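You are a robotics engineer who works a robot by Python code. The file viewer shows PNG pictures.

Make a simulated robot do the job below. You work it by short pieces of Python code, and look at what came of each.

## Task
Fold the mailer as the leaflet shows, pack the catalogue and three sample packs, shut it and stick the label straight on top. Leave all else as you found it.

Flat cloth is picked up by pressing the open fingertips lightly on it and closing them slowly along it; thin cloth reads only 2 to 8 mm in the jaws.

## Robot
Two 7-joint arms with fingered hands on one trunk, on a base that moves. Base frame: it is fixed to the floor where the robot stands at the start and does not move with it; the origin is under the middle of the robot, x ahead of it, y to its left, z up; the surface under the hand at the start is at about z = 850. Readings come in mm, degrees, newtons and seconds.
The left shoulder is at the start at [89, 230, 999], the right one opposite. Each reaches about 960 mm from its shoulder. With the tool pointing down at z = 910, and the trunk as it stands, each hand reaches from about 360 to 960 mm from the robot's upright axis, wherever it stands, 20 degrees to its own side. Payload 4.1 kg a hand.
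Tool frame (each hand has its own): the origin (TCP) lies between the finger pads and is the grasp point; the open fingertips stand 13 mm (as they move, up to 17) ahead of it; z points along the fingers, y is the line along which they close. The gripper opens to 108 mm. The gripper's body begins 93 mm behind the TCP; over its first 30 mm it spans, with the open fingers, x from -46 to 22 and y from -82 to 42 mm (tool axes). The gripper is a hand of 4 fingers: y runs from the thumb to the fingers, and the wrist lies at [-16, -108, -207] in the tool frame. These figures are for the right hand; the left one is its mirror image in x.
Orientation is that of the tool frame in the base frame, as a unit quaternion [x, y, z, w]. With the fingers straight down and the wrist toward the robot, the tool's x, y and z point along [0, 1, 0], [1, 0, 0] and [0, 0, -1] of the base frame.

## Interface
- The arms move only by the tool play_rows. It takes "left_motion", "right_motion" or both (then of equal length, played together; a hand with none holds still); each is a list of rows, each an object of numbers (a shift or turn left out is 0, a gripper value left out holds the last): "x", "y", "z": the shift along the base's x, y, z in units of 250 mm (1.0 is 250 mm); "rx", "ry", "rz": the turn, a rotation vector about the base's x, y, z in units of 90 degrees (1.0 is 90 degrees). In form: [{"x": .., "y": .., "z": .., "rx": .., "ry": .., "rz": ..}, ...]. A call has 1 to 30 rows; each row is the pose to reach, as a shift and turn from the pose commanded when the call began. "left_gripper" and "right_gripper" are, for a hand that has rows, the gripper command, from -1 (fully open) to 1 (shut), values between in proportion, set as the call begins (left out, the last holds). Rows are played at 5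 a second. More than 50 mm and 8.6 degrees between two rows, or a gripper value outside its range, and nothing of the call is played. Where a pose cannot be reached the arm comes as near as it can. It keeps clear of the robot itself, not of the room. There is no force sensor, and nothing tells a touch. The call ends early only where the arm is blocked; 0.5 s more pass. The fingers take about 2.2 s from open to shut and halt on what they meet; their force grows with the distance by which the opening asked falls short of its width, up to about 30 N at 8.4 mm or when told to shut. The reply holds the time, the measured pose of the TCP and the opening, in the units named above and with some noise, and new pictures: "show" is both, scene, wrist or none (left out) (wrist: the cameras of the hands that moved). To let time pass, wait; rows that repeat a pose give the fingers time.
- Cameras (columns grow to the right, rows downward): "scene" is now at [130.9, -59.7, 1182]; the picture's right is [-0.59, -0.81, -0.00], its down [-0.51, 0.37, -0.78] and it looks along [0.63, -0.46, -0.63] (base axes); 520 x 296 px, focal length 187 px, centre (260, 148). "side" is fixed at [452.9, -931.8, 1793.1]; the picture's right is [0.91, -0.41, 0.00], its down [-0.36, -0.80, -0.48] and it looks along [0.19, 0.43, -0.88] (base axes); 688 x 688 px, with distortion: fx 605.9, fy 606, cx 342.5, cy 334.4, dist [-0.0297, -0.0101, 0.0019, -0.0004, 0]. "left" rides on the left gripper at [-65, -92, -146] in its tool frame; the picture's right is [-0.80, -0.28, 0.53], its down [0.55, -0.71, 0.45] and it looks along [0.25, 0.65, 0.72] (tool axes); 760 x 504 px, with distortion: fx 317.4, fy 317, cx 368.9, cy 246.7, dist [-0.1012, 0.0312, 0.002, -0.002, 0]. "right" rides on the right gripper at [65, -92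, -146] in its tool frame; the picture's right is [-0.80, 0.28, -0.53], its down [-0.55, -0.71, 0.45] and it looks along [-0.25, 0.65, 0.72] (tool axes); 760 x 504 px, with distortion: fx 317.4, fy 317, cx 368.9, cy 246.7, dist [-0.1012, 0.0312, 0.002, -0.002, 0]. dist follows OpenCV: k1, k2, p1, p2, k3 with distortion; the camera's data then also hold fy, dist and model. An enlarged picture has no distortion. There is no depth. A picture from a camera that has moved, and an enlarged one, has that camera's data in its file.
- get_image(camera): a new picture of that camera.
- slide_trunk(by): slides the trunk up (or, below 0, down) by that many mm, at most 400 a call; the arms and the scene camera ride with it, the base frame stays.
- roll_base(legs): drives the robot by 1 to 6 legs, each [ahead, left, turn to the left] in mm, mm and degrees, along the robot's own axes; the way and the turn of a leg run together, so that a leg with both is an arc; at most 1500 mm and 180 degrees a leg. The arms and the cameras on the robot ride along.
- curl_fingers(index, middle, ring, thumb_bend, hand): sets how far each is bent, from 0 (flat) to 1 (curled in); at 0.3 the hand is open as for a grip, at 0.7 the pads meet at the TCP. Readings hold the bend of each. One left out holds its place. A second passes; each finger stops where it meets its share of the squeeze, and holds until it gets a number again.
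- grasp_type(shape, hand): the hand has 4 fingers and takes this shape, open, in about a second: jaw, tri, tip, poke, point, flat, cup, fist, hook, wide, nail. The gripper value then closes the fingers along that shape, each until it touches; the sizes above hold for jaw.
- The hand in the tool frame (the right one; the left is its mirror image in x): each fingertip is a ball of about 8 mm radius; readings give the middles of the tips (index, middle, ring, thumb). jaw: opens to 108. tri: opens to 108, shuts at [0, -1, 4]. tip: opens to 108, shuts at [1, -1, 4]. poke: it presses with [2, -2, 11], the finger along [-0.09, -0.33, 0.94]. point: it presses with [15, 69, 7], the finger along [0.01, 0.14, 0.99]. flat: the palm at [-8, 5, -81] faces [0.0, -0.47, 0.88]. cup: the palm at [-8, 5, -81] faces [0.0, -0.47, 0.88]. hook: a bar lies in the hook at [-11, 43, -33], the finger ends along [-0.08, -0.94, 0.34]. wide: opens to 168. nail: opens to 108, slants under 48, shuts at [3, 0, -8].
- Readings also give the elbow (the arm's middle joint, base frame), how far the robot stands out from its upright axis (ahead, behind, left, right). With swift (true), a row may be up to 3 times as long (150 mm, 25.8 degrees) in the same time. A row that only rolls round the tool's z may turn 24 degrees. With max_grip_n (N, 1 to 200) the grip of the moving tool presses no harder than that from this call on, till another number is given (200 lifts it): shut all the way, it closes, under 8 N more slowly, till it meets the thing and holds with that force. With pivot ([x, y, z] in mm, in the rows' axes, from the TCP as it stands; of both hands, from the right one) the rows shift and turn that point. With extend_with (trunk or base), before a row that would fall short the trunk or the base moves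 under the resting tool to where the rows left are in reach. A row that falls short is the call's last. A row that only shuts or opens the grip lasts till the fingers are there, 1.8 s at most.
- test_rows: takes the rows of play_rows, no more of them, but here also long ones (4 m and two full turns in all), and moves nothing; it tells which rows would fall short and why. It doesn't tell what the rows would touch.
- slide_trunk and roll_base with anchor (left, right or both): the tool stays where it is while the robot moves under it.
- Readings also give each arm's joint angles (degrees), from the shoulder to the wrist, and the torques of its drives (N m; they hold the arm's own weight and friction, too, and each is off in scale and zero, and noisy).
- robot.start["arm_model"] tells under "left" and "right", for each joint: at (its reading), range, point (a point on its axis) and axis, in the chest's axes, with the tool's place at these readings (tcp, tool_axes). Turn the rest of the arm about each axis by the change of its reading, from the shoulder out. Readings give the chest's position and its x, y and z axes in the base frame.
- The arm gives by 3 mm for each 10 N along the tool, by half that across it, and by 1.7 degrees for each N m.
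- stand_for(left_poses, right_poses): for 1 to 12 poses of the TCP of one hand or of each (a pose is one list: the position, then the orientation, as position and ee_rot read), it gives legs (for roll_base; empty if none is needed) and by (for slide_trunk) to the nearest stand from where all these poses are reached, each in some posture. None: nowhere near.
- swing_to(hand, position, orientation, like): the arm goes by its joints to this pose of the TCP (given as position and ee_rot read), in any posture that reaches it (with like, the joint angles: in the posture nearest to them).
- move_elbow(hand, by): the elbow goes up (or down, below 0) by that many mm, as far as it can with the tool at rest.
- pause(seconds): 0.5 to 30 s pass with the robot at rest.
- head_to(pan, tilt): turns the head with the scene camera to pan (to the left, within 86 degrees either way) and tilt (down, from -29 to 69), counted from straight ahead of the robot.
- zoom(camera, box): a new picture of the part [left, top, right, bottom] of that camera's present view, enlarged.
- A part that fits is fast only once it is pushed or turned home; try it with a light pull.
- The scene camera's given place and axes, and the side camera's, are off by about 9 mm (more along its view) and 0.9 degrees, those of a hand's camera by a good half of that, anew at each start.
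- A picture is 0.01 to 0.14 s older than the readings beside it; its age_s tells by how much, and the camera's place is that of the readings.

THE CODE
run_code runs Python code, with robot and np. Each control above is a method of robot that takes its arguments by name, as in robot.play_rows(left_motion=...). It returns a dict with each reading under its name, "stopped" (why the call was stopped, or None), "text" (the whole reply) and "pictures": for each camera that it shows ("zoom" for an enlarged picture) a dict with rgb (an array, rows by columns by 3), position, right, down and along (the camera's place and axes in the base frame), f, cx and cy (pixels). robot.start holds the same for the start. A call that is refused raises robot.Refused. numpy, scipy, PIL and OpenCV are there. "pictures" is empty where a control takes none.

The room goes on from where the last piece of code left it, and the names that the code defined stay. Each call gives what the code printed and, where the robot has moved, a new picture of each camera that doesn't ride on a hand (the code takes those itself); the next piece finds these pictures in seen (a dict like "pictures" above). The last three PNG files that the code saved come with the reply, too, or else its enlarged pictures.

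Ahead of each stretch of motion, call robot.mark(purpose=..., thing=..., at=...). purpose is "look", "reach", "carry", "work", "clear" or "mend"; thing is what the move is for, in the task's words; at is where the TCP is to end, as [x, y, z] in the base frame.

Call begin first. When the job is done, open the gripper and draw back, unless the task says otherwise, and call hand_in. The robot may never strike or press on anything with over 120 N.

Request:
begin()

```text
The code runs in /workdir/runs/start0.
t: 0.0
left_position: [676.5, -101.7, 1045.3]
left_ee_rot: [0.707, 0.708, 0.001, 0.0]
left_gripper_width: 107.7
left_shape: jaw
left_bend: [0.3, 0.3, 0.3, 0.3]
left_fingertips: [[-8.4, 61.3, 3.8], [9.5, 61.7, 3.7], [27.8, 61.7, -0.1], [7.1, -61.0, 2.1]]
left_joint angles: [119.3, 27.4, -78.7, 57.7, -93.3, 83.4, -123.3]
left_joint torques: [24.22, 7.48, 5.62, -3.24, 0.44, -0.61, -0.28]
left_elbow: [417.8, 210.7, 1195.8]
right_position: [385.9, -552.9, 1048.8]
right_ee_rot: [0.707, 0.707, 0.0, -0.001]
right_gripper_width: 107.7
right_shape: jaw
right_bend: [0.3, 0.3, 0.3, 0.3]
right_fingertips: [[9.3, 60.8, 4.0], [-9.9, 62.0, 4.1], [-28.1, 61.9, -0.1], [-7.3, -60.5, 1.5]]
right_joint angles: [-12.5, 89.9, 65.2, 117.6, 99.8, -103.2, 26.2]
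right_joint torques: [6.34, 20.2, 3.56, -1.07, -1.15, 0.64, 0.58]
right_elbow: [62.3, -621.5, 996.3]
trunk travel left (down, up): [-475.0, 465.0]
robot x, y, heading: [3.3, -0.1, -0.3]
stands out: [758.0, 289.0, 302.0, 694.0]
chest position: [3.5, -3.3, 969.1]
chest axes: [[1.0, 0.0, -0.0032], [0.0, 1.0, 0.0025], [0.0032, -0.0025, 1.0]]
head pan, tilt: [-36.4, 38.8]
at 0 s; pictures: scene, side
```

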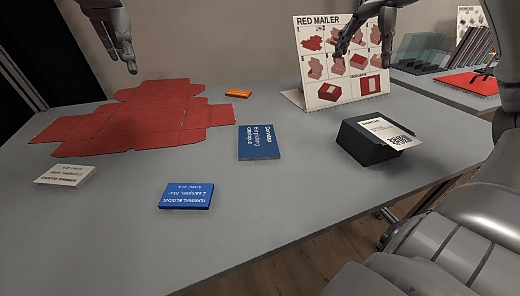

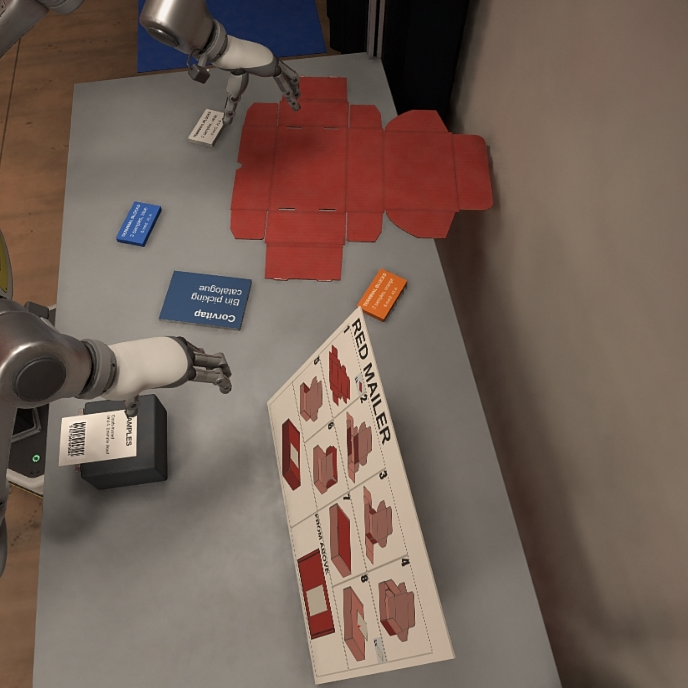

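```python
import numpy as np, cv2
from PIL import Image
print(robot.start.keys())
for k,v in robot.start['pictures'].items():
    print(k,{a:(b if a!='rgb' else b.shape) for a,b in v.items()})
z=robot.zoom(camera='scene',box=[285,5,405,115])
print({a:(b if a!='rgb' else b.shape) for a,b in z['pictures']['zoom'].items()})
Image.fromarray(z['pictures']['zoom']['rgb']).save('a.png')
z=robot.zoom(camera='side',box=[255,300,465,510])
Image.fromarray(z['pictures']['zoom']['rgb']).rotate(90,expand=True).save('b.png')
z=robot.zoom(camera='side',box=[255,480,465,688])
Image.fromarray(z['pictures']['zoom']['rgb']).rotate(90,expand=True).save('c.png')
```

```text
dict_keys(['stopped', 'text', 't', 'left_position', 'left_ee_rot', 'left_gripper_width', 'left_shape', 'left_bend', 'left_fingertips', 'left_joint angles', 'left_joint torques', 'left_elbow', 'right_position', 'right_ee_rot', 'right_gripper_width', 'right_shape', 'right_bend', 'right_fingertips', 'right_joint angles', 'right_joint torques', 'right_elbow', 'trunk travel left (down, up)', 'robot x, y, heading', 'stands out', 'chest position', 'chest axes', 'head pan, tilt', 'pictures', 'arm_model'])
scene {'position': array([ 130.9,  -59.7, 1182. ]), 'right': array([-5.929e-01, -8.053e-01, -1.000e-04]), 'down': array([-0.507 ,  0.3734, -0.7769]), 'along': array([ 0.6257, -0.4606, -0.6296]), 'f': 186.9, 'cx': 260.0, 'cy': 148.0, 'age_s': 0.039, 'rgb': (296, 520, 3)}
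right {'position': array([ 295.1, -488.9, 1196.5]), 'right': array([ 0.2833, -0.7975,  0.5326]), 'down': array([-0.7064, -0.5492, -0.4466]), 'along': array([ 0.6486, -0.2497, -0.719 ]), 'f': 317.4, 'cx': 368.9, 'cy': 246.7, 'fy': 317.0, 'dist': array([-0.1012,  0.0312,  0.002 , -0.002 ,  0.    ]), 'model': 'radial', 'age_s': 0.038, 'rgb': (504, 760, 3)}
left {'position': array([ 585. , -170. , 1190.9]), 'right': array([-0.2809, -0.7976, -0.5338]), 'down': array([-0.7074,  0.548 , -0.4466]), 'along': array([ 0.6487,  0.2521, -0.7181]), 'f': 317.4, 'cx': 368.9, 'cy': 246.7, 'fy': 317.0, 'dist': array([-0.1012,  0.0312,  0.002 , -0.002 ,  0.    ]), 'model': 'radial', 'age_s': 0.03, 'rgb': (504, 760, 3)}
side {'position': array([ 452.9, -931.8, 1793.1]), 'right': array([ 0.914 , -0.4058,  0.    ]), 'down': array([-0.357 , -0.8041, -0.4753]), 'along': array([ 0.1929,  0.4344, -0.8798]), 'f': 605.9, 'cx': 342.5, 'cy': 334.4, 'fy': 606.0, 'dist': array([-0.0297, -0.0101,  0.0019, -0.0004,  0.    ]), 'model': 'radial', 'age_s': 0.032, 'rgb': (688, 688, 3)}
{'position': array([ 130.9,  -59.7, 1182. ]), 'right': array([-5.929e-01, -8.053e-01, -1.000e-04]), 'down': array([-0.507 ,  0.3734, -0.7769]), 'along': array([ 0.6257, -0.4606, -0.6296]), 'f': 503.0, 'cx': 31.3, 'cy': 384.8, 'age_s': 0.039, 'rgb': (296, 520, 3)}
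at 0 s; pictures: a.png, b.png, c.png
```

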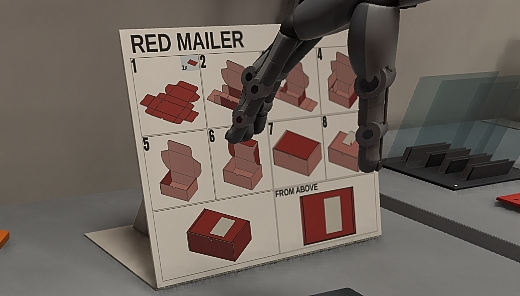

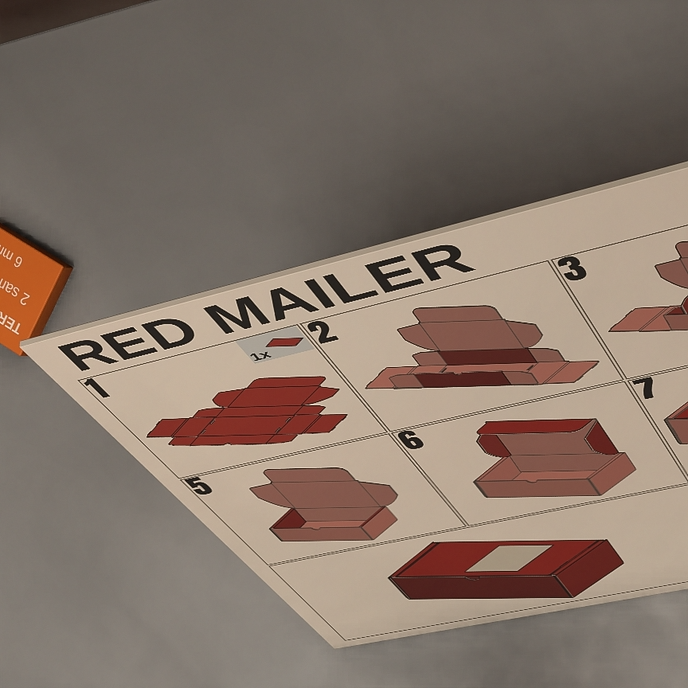

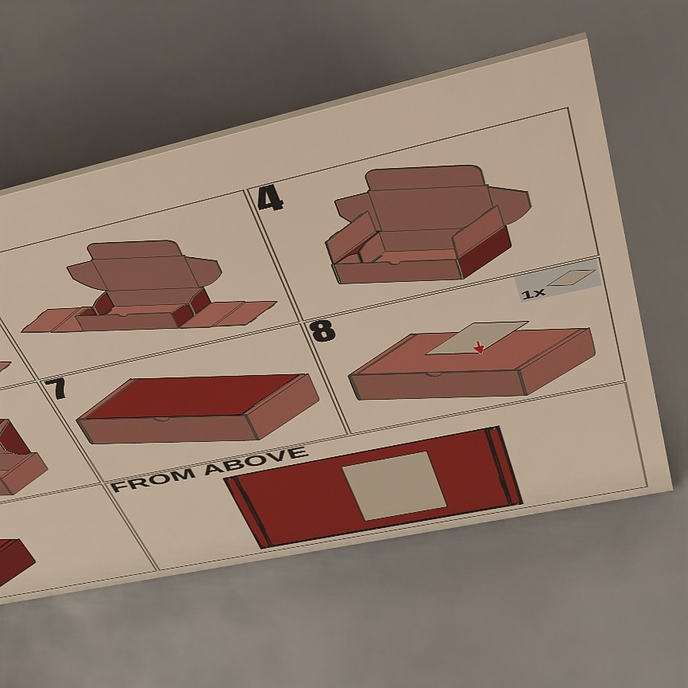

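```python
def ray(p,u,v):
    if 'dist' in p and p.get('dist') is not None:
        K=np.array([[p['f'],0,p['cx']],[0,p.get('fy',p['f']),p['cy']],[0,0,1]])
        x,y=cv2.undistortPoints(np.array([[[u,v]]],float),K,np.array(p['dist']))[0,0]
    else:
        x=(u-p['cx'])/p['f'];y=(v-p['cy'])/p.get('fy',p['f'])
    d=np.array(p['along'])+x*np.array(p['right'])+y*np.array(p['down'])
    return np.array(p['position'],float),d/np.linalg.norm(d)
def onz(p,u,v,z=850):
    o,d=ray(p,u,v); return o+d*(z-o[2])/d[2]
def proj(p,P):
    P=np.asarray(P,float); sh=P.shape[:-1]
    Q=P.reshape(-1,3)-p['position']
    zz=Q@p['along'];x=Q@p['right']/zz;y=Q@p['down']/zz
    if p.get('dist') is not None:
        k1,k2,p1,p2,k3=p['dist'];r2=x*x+y*y;c=1+k1*r2+k2*r2*r2+k3*r2**3
        x,y=x*c+2*p1*x*y+p2*(r2+2*x*x),y*c+p1*(r2+2*y*y)+2*p2*x*y
    return np.stack([p['f']*x+p['cx'],p.get('fy',p['f'])*y+p['cy']],-1).reshape(sh+(2,))
def tri(*obs):
    A=np.zeros((3,3));b=np.zeros(3);R=[]
    for p,u,v in obs:
        o,d=ray(p,u,v);M=np.eye(3)-np.outer(d,d);A+=M;b+=M@o;R.append((o,M))
    X=np.linalg.solve(A,b)
    return X,[round(float(np.linalg.norm(M@(X-o))),1) for o,M in R]
def Z(cam,box): return robot.zoom(camera=cam,box=[int(b) for b in box])['pictures']['zoom']
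def save(a,n):
    Image.fromarray(a['rgb'] if isinstance(a,dict) else a).save(n)
np.set_printoptions(precision=1,suppress=True)
S0=robot.start['pictures']['side'];C0=robot.start['pictures']['scene']
# leaflet corners
cs=[(361,307),(454,659),(316,684),(267,403)]
cc=[(293,15),(0,0),(389,92),(307,111)]
TL=tri((S0,361,307),(C0,293,16));BR=tri((S0,316,684),(C0,389,92));BL=tri((S0,267,403),(C0,307,111))
print(TL,BR,BL)
TL,BR,BL=TL[0],BR[0],BL[0]
# homography on side rays
def mosaic(cam,Pgrid,base,tile=114):
    uv=proj(base,Pgrid);out=np.zeros(Pgrid.shape[:2]+(3,),np.uint8)
    H,W=base['rgb'].shape[:2]
    u0,v0=np.maximum(uv.reshape(-1,2).min(0),0);u1,v1=np.minimum(uv.reshape(-1,2).max(0),[W,H])
    st=tile-10
    for u in np.arange(u0-5,u1,st):
        for v in np.arange(v0-5,v1,st):
            uu=int(min(max(u,0),W-tile));vv=int(min(max(v,0),H-tile))
            m=(uv[...,0]>=uu+2)&(uv[...,0]<uu+tile-2)&(uv[...,1]>=vv+2)&(uv[...,1]<vv+tile-2)
            if not m.any(): continue
            z=Z(cam,[uu,vv,uu+tile,vv+tile]);w=proj(z,Pgrid).astype(np.float32)
            im=cv2.remap(z['rgb'],w[...,0],w[...,1],cv2.INTER_LINEAR)
            out[m]=im[m]
    return out
ex=BR-BL;ey=BL-TL;print(np.linalg.norm(ex),np.linalg.norm(ey))
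a,b=np.meshgrid(np.linspace(-.02,1.05,1800),np.linspace(0,1.02,1300))
im=mosaic('side',TL+a[...,None]*ex+b[...,None]*ey,S0)
save(im[100:950,:950],'a.png');save(im[100:950,850:],'b.png');save(im[800:],'c.png')
```

```text
(array([ 641.4, -571.8, 1130.9]), [7.4, 7.4]) (array([ 413.9, -942.4,  872.3]), [5.0, 5.0]) (array([ 497.2, -539.1,  873.1]), [7.4, 7.4])
411.7774185981152 297.2851676634914
at 0 s; pictures: a.png, b.png, c.png
```

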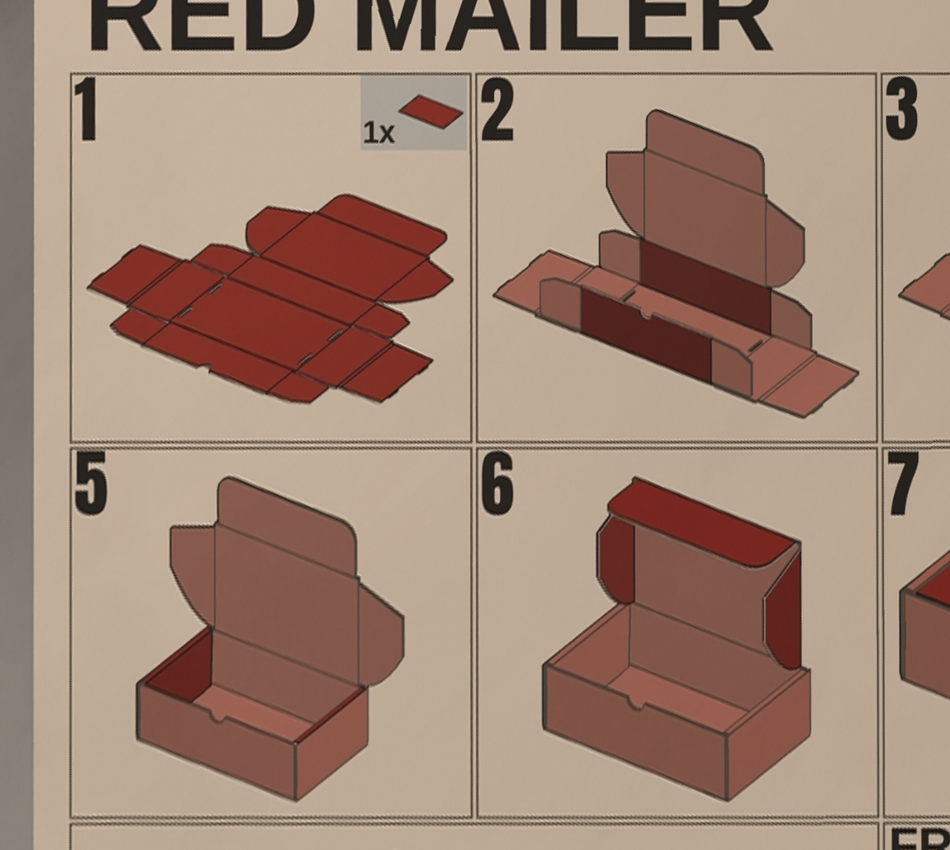

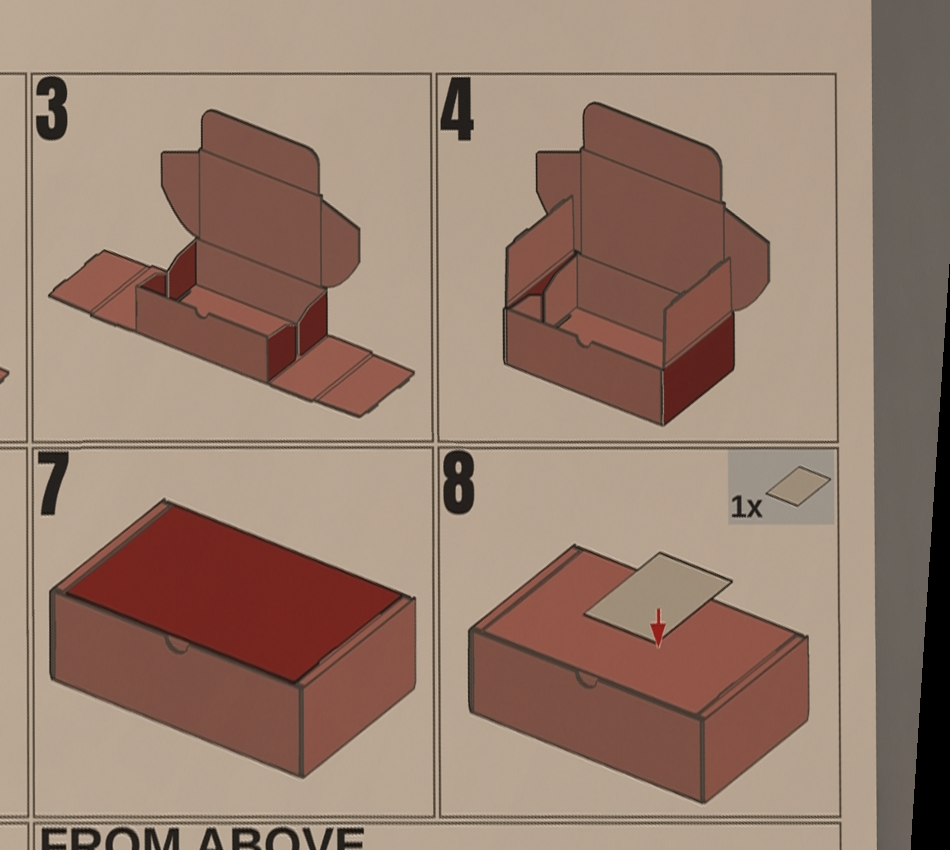

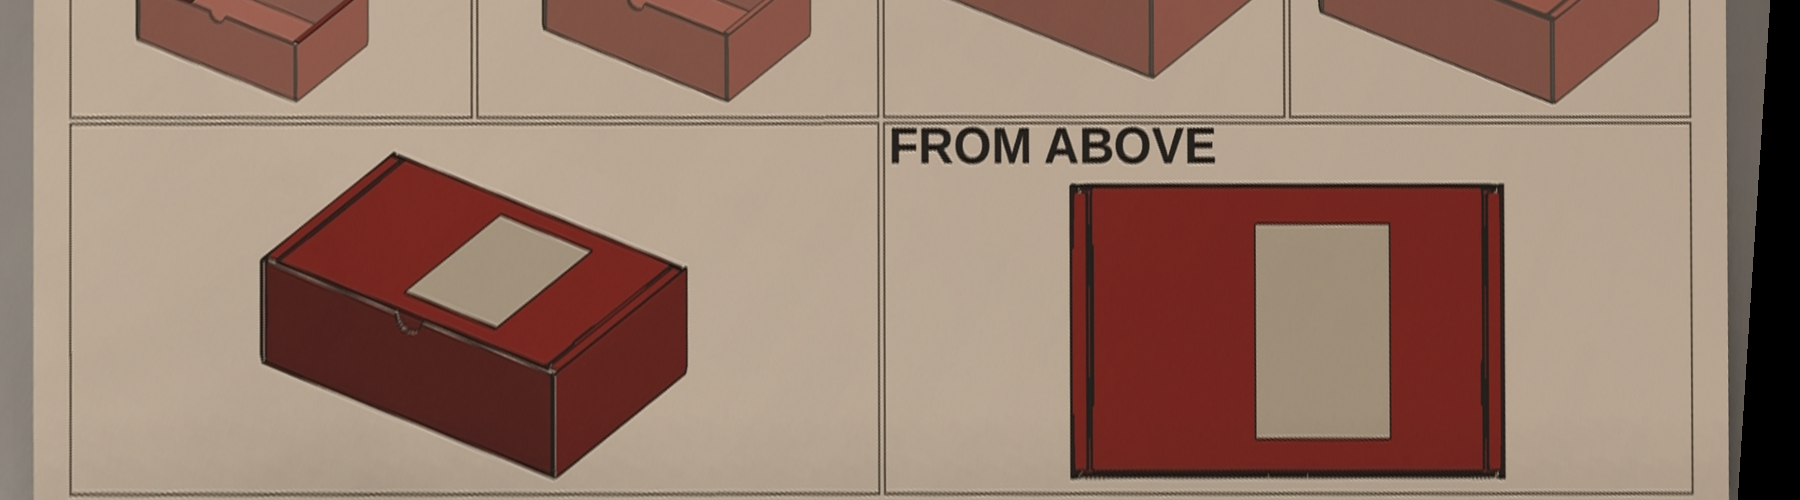

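```python
def grid(x0,x1,y0,y1,z,s):
    # image: up=+x, left=+y
    ys=np.arange(y1,y0,-1/s);xs=np.arange(x1,x0,-1/s)
    Y,X=np.meshgrid(ys,xs);return np.stack([X,Y,np.full_like(X,z)],-1)
def ticks(im,x0,x1,y0,y1,s,step=50):
    im=im.copy()
    for x in np.arange(np.ceil(x0/step)*step,x1,step):
        for y in np.arange(np.ceil(y0/step)*step,y1,step):
            cv2.drawMarker(im,(int((y1-y)*s),int((x1-x)*s)),(0,255,255),cv2.MARKER_CROSS,7,1)
        cv2.putText(im,str(int(x)),(2,int((x1-x)*s)),0,.45,(255,255,0),1)
    for y in np.arange(np.ceil(y0/step)*step,y1,step):
        cv2.putText(im,str(int(y)),(int((y1-y)*s)-15,12),0,.45,(255,255,0),1)
    return im
B=(100,1150,-750,330)
im=mosaic('side',grid(*B,850,1.3),S0)
save(ticks(im,*B,1.3,100),'a.png')
save(robot.start['pictures']['left'],'b.png');save(robot.start['pictures']['right'],'c.png')
print(robot.start['arm_model'])
```

```text
{'left': {'at': [119.32, 27.41, -78.68, 57.74, -93.29, 83.44, -123.34], 'range': [[-66.0, 170.0], [-23.0, 147.0], [-147.0, 147.0], [2.0, 144.0], [-164.0, 164.0], [-115.0, 115.0], [-172.0, 172.0]], 'point': [[66.9, 168.1, 0.1], [85.8, 232.2, 31.0], [184.1, 235.4, 90.2], [415.4, 211.6, 227.1], [490.6, 141.6, 267.2], [560.6, -80.4, 289.0], [593.9, -80.5, 245.2]], 'axis': [[0.0009, -0.9561, -0.2931], [-0.4924, -0.2556, 0.832], [-0.8564, -0.0284, -0.5155], [0.5133, 0.061, -0.8561], [-0.5043, 0.8285, -0.2433], [0.6638, 0.5522, 0.5044], [-0.6063, 0.0024, 0.7953]], 'slides': [False, False, False, False, False, False, False], 'tcp': [670.0, -97.3, 82.7], 'tool_axes': [[-0.0011, 1.0, -0.0038], [1.0, 0.0011, 0.0056], [0.0056, -0.0038, -1.0]]}, 'right': {'at': [-12.51, 89.91, 65.21, 117.58, 99.81, -103.16, 26.22], 'range': [[-66.0, 170.0], [-23.0, 147.0], [-147.0, 147.0], [2.0, 144.0], [-164.0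, 164.0], [-115.0, 115.0], [-172.0, 172.0]], 'point': [[66.9, -163.3, 0.9], [62.2, -236.7, 1.6], [54.8, -351.3, 2.4], [56.3, -619.8, 29.8], [122.0, -602.4, 116.6], [269.9, -563.5, 293.4], [303.3, -563.7, 249.6]], 'axis': [[-0.001, -0.9546, 0.2979], [-0.9769, 0.0645, 0.2036], [-0.0643, -0.9979, 0.0075], [-0.8015, 0.0562, 0.5954], [0.5568, 0.4334, 0.7087], [0.3516, -0.8959, 0.2716], [0.606, -0.0033, -0.7955]], 'slides': [False, False, False, False, False, False, False], 'tcp': [379.2, -548.2, 86.9], 'tool_axes': [[-0.0002, 1.0, -0.0043], [1.0, 0.0002, 0.0052], [0.0052, -0.0043, -1.0]]}}
at 0 s; pictures: a.png, b.png, c.png
```

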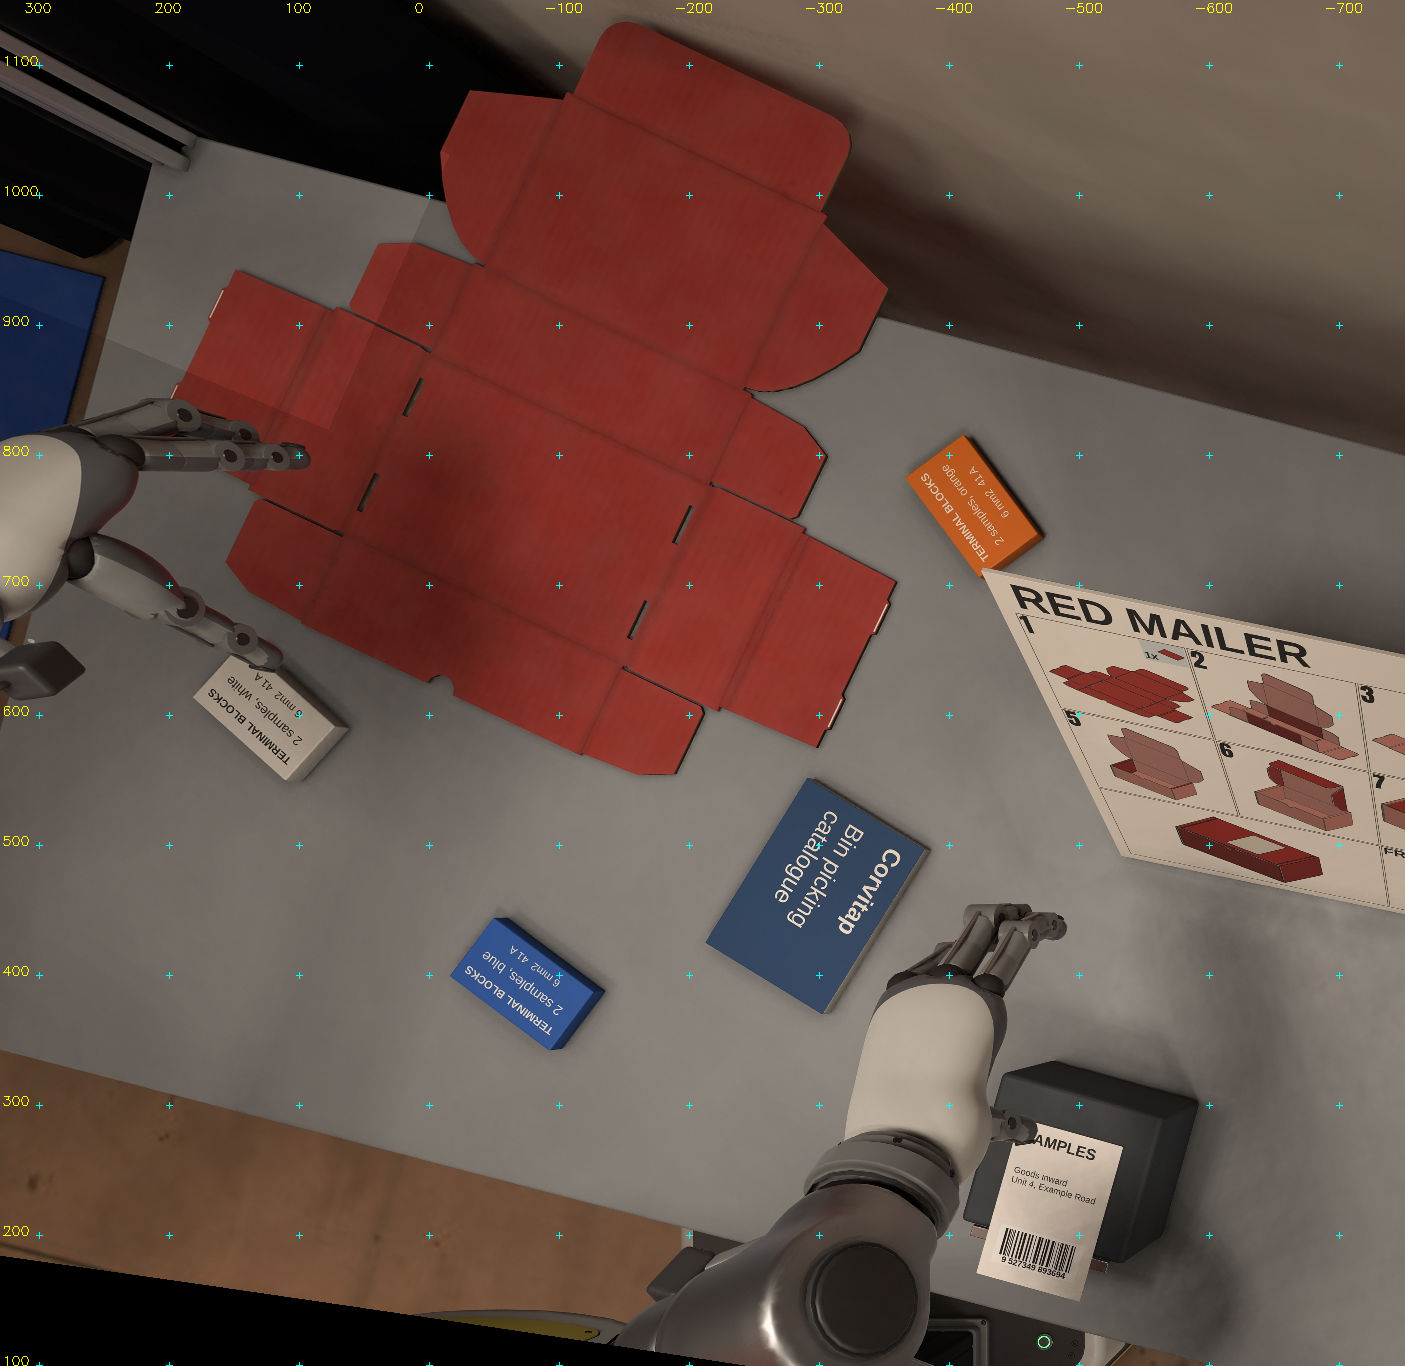

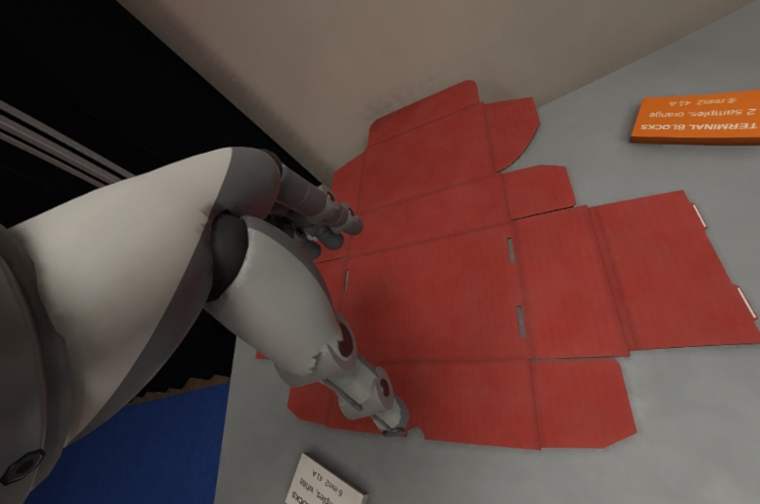

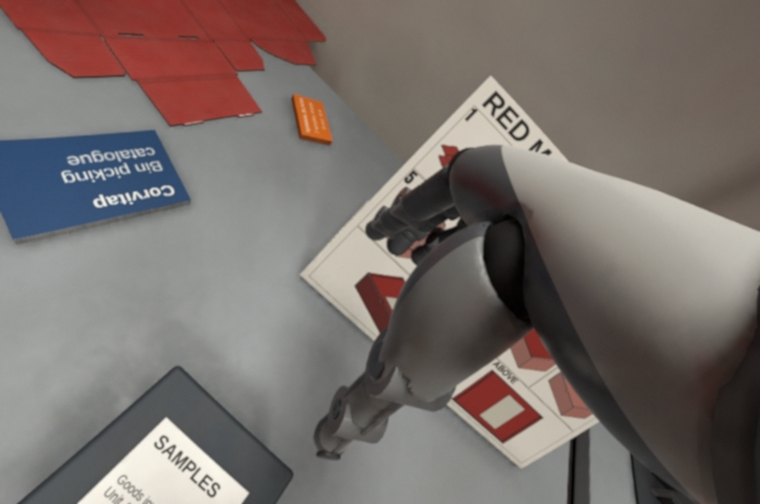

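```python
L0=robot.start['pictures']['left'];R0=robot.start['pictures']['right']
B=(520,1160,-400,240)
def warp(p,G):
    w=proj(p,G).astype(np.float32);im=cv2.remap(p['rgb'],w[...,0],w[...,1],cv2.INTER_CUBIC)
    im[((G-p['position'])@p['along'])<20]=0
    return im
G=grid(*B,850,2)
oS=mosaic('side',G,S0);oL=mosaic('left',G,L0,150);
save(ticks(oS,*B,2,100),'a.png');save(ticks(oL,*B,2,100),'b.png')
def mosaic2(cam,G,base,tw,th):
    uv=proj(base,G);out=np.zeros(G.shape[:2]+(3,),np.uint8)
    H,W=base['rgb'].shape[:2]
    ok=(((G-base['position'])@base['along'])>20)
    u0,v0=np.maximum(uv[ok].min(0),0);u1,v1=np.minimum(uv[ok].max(0),[W,H])
    for u in np.arange(u0-5,u1,tw-8):
        for v in np.arange(v0-5,v1,th-8):
            uu=int(min(max(u,0),W-tw));vv=int(min(max(v,0),H-th))
            m=ok&(uv[...,0]>=uu+2)&(uv[...,0]<uu+tw-2)&(uv[...,1]>=vv+2)&(uv[...,1]<vv+th-2)
            if not m.any(): continue
            z=Z(cam,[uu,vv,uu+tw,vv+th]);out[m]=warp(z,G)[m]
    return out
oC=mosaic2('scene',G,C0,88,50)
save(ticks(oC,*B,2,100),'c.png')
```

```text
at 0 s; pictures: a.png, b.png, c.png
```

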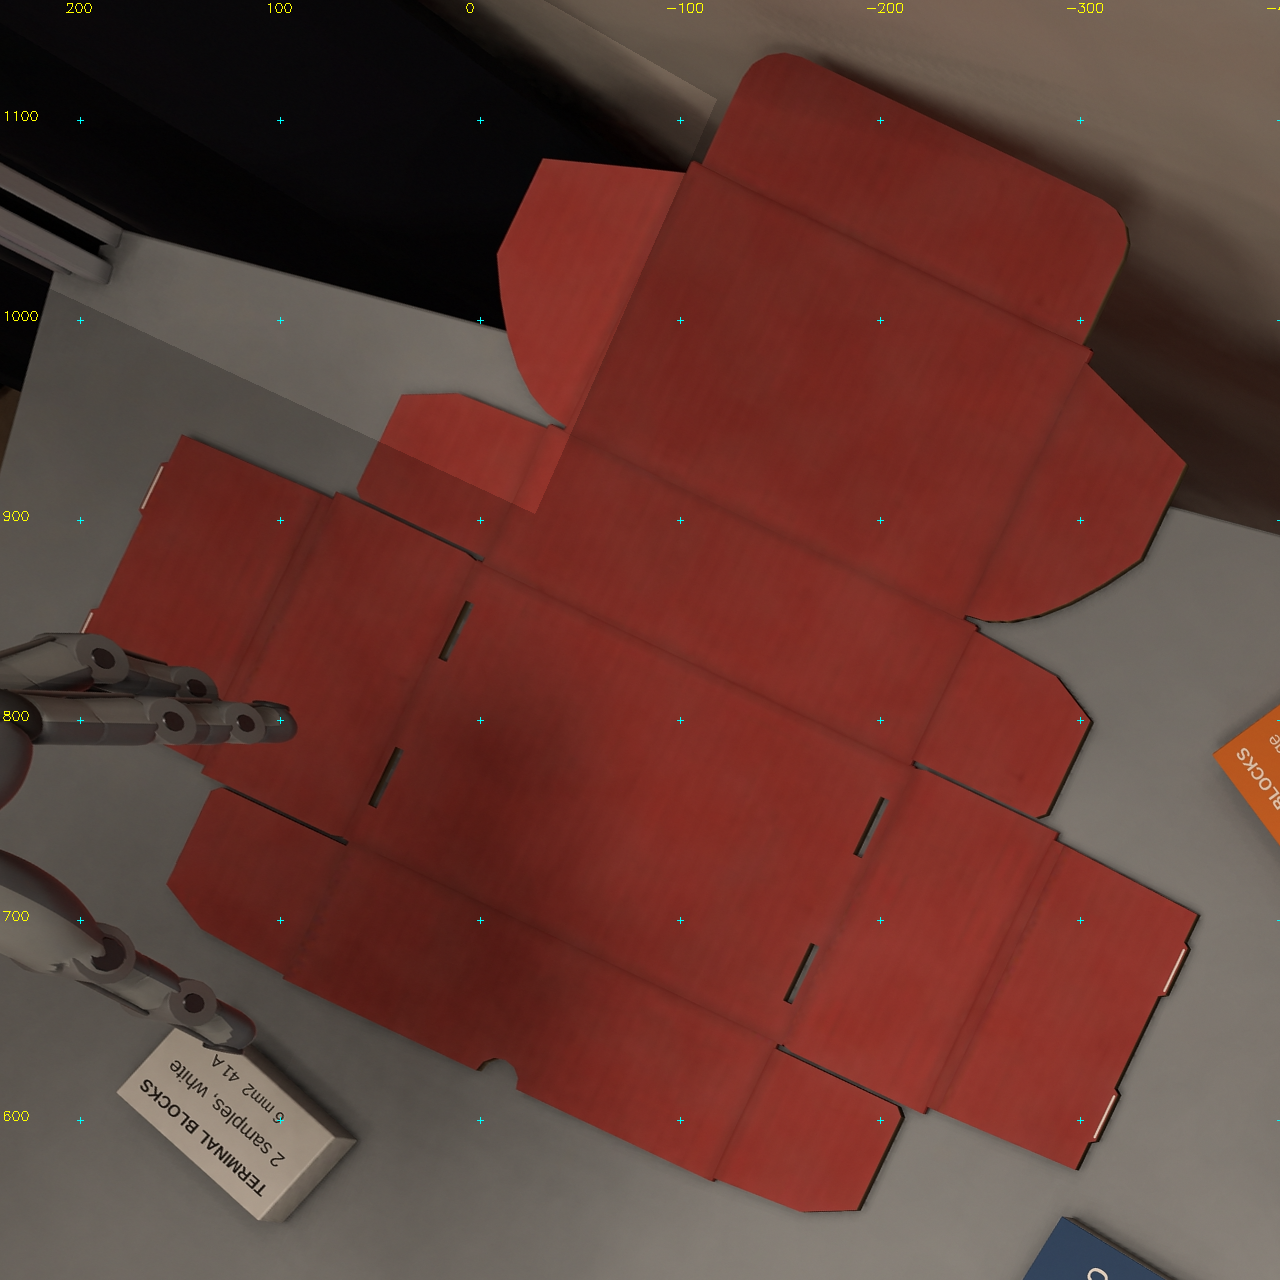

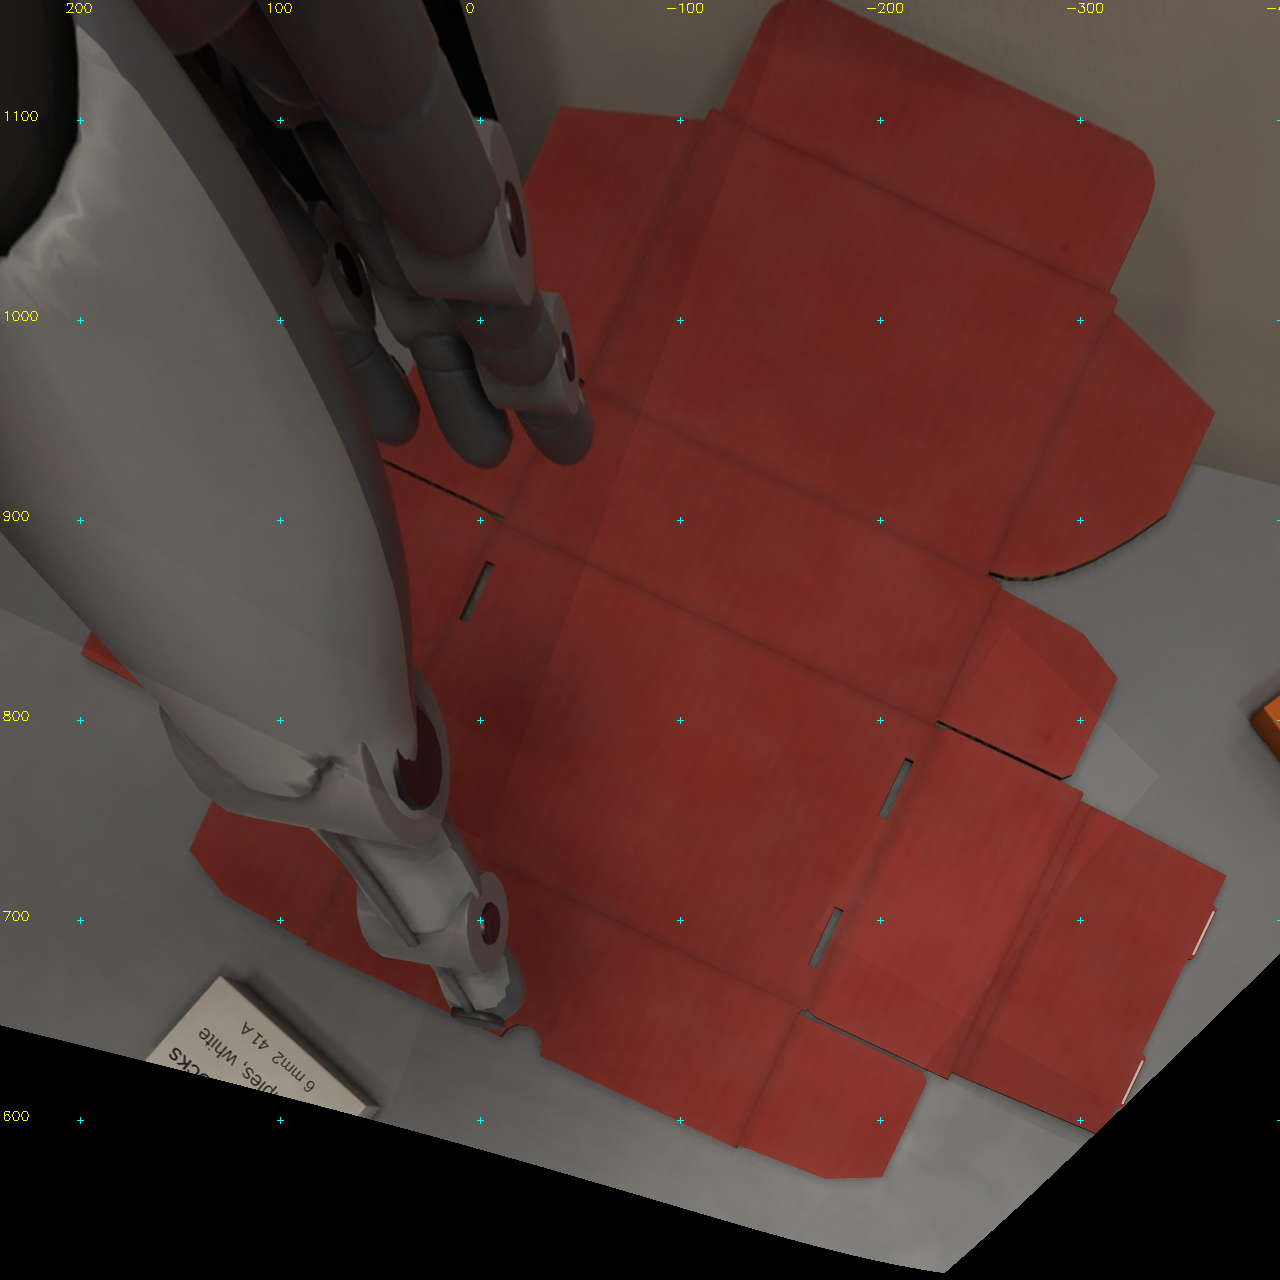

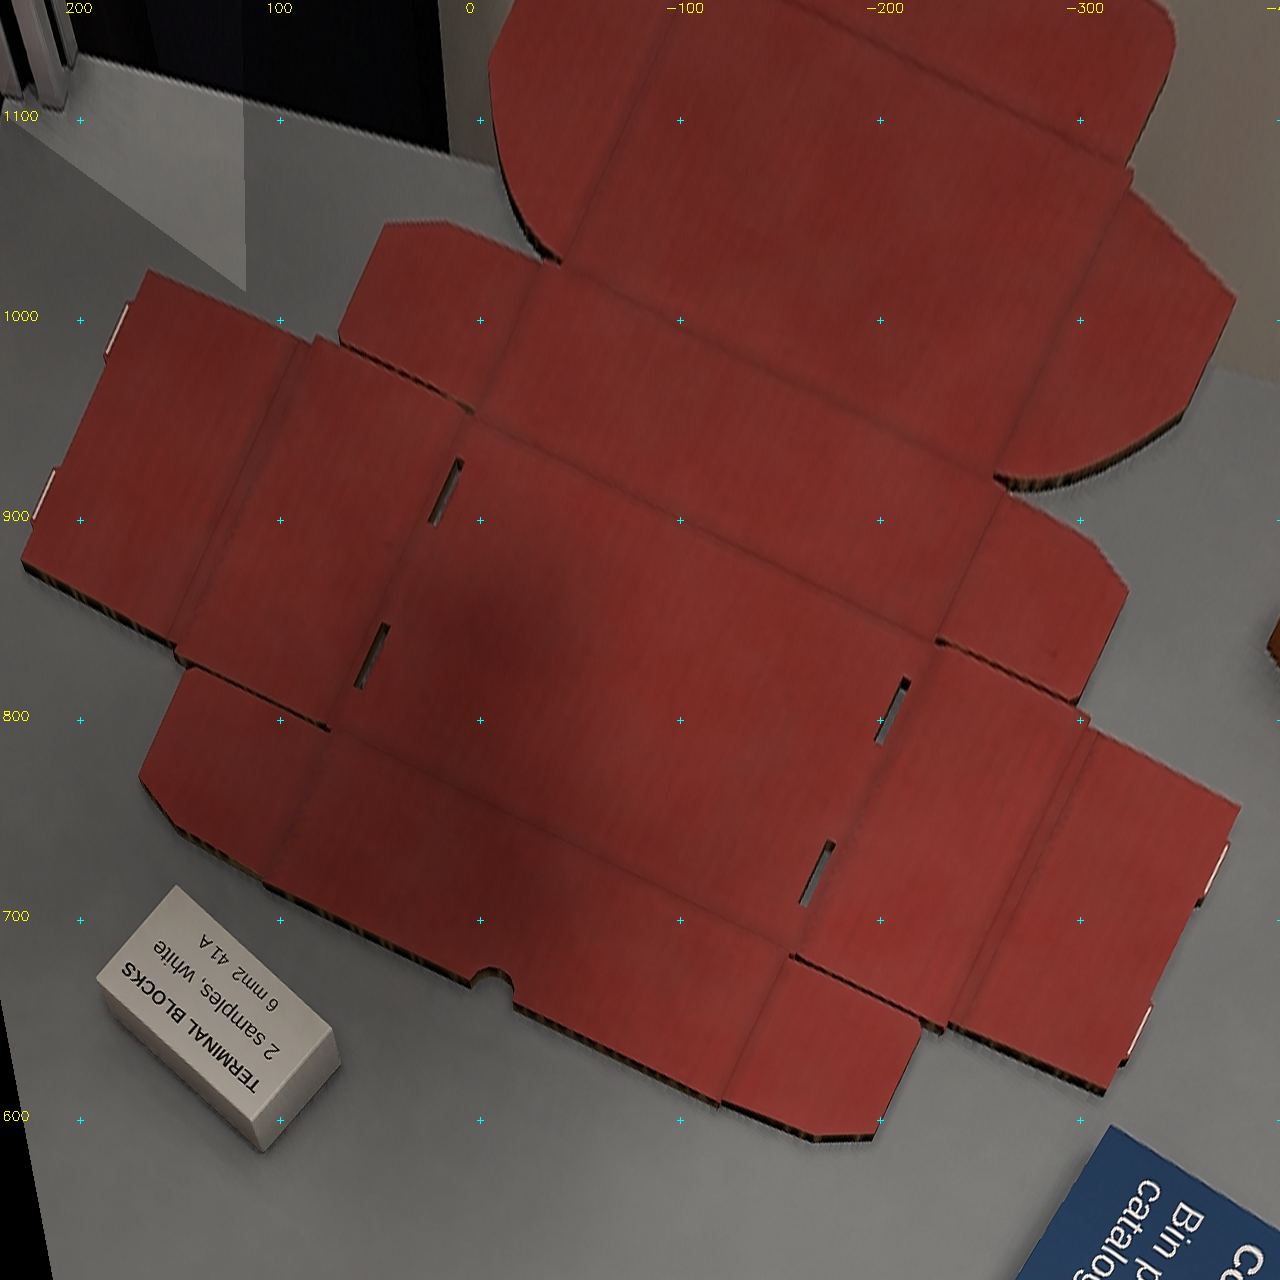

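```python
from scipy.spatial.transform import Rotation as Rot
ST=robot.start
def tips(r,h):
    return np.array(r[h+'_position'])+Rot.from_quat(r[h+'_ee_rot']).apply(np.array(r[h+'_fingertips']))
def ztips(cam,base,P,half,ar=None):
    c=proj(base,P).mean(0);H,W=base['rgb'].shape[:2]
    z=Z(cam,[max(0,c[0]-half),max(0,c[1]-half*H/W),min(W,c[0]+half),min(H,c[1]+half*H/W)])
    im=z['rgb'].copy();im=np.clip(255*(im/255.)**0.65,0,255).astype(np.uint8)
    for q,X in zip(proj(z,P),P):
        r=8*z['f']/((X-z['position'])@z['along'])
        cv2.circle(im,tuple(int(a) for a in q),int(r),(0,255,0),1)
    return z,im
tl,tr=tips(ST,'left'),tips(ST,'right')
z1,i1=ztips('side',S0,tl,57);z2,i2=ztips('side',S0,tr,57)
save(np.hstack([i1,i2]),'a.png')
z3,i3=ztips('scene',C0,tl,44);z4,i4=ztips('scene',C0,tr,55)
save(cv2.resize(np.vstack([i3,i4]),None,fx=2,fy=2,interpolation=cv2.INTER_CUBIC),'b.png')
z5,i5=ztips('left',L0,tl,230);z6,i6=ztips('right',R0,tr,230)
save(np.vstack([i5,i6]),'c.png')
for z,P in((z1,tl),(z2,tr),(z3,tl),(z4,tr),(z5,tl),(z6,tr)): print(proj(z,P).tolist())
```

```text
[[466.9410263527558, 358.7161413916997], [445.78662325163884, 320.12820519684624], [422.3525607405573, 271.57114956972373], [62.65206155740077, 439.04661451704146]]
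[[452.5800218349343, 229.40396281342595], [485.09027621515224, 298.42298939537636], [508.1651206977914, 359.57710575965535], [-55.09069133371963, 491.9668072253719]]
[[292.6257173721283, 126.05616663234827], [247.14997723292436, 132.49509198703345], [195.20183892194143, 130.47287073703689], [306.80603566572404, 205.12747720627107]]
[[192.2550716805768, 146.303427366238], [210.87739330000068, 140.81514639224025], [231.72385018708331, 128.41972932968037], [421.19834845847316, 188.660287763837]]
[[392.69803713276644, 157.7715124431579], [361.9956554324122, 178.65084831336287], [326.82793782302764, 196.49737336664072], [451.63433953997185, 465.48669468045784]]
[[363.9739739570239, 158.66988332287832], [396.9947700931398, 180.04429063819614], [432.22392111276065, 197.46646524752592], [304.5234816124029, 461.8399151754779]]
at 0 s; pictures: a.png, b.png, c.png
```

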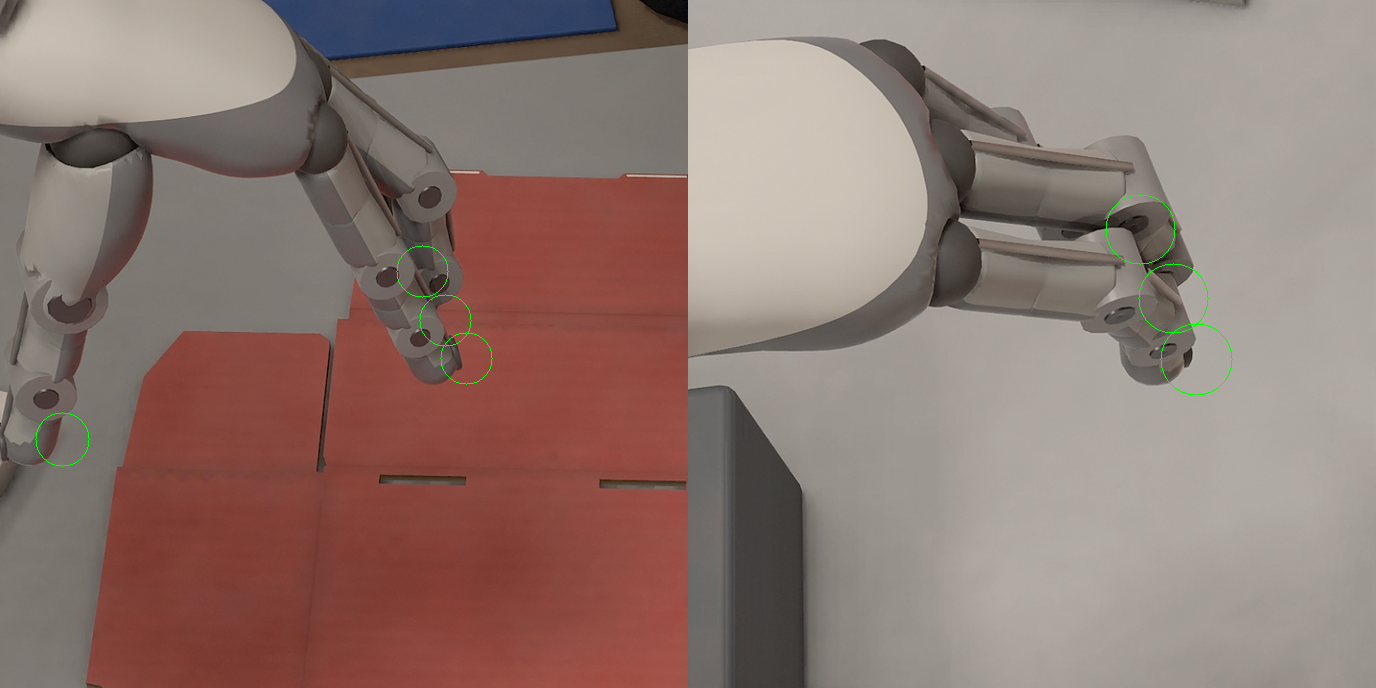

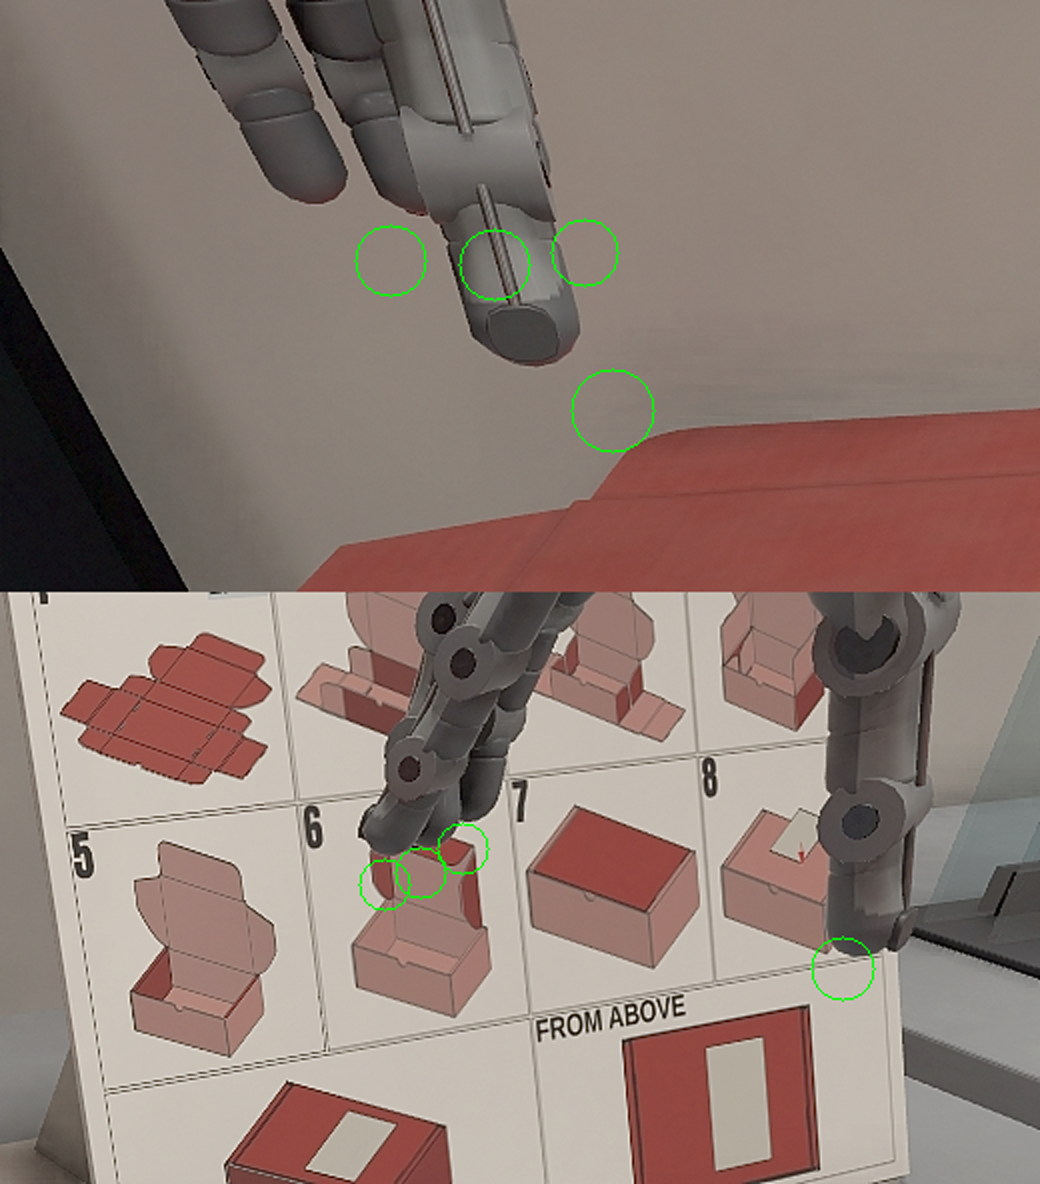

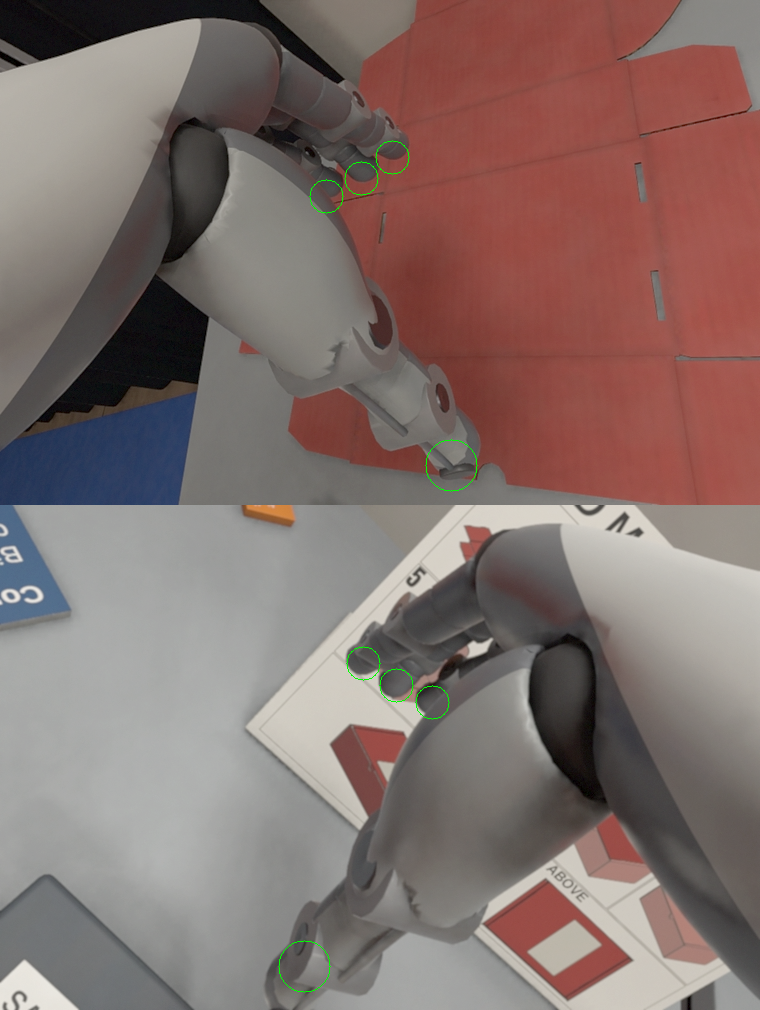

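```python
B2=(250,950,-600,-100)
G=grid(*B2,850,1.6)
a=mosaic('side',G,S0);b=mosaic2('right',G,R0,152,101);c=mosaic2('scene',G,C0,88,50)
save(a,'a.png');save(b,'b.png');save(c,'c.png')
```

```text
at 0 s; pictures: a.png, b.png, c.png
```

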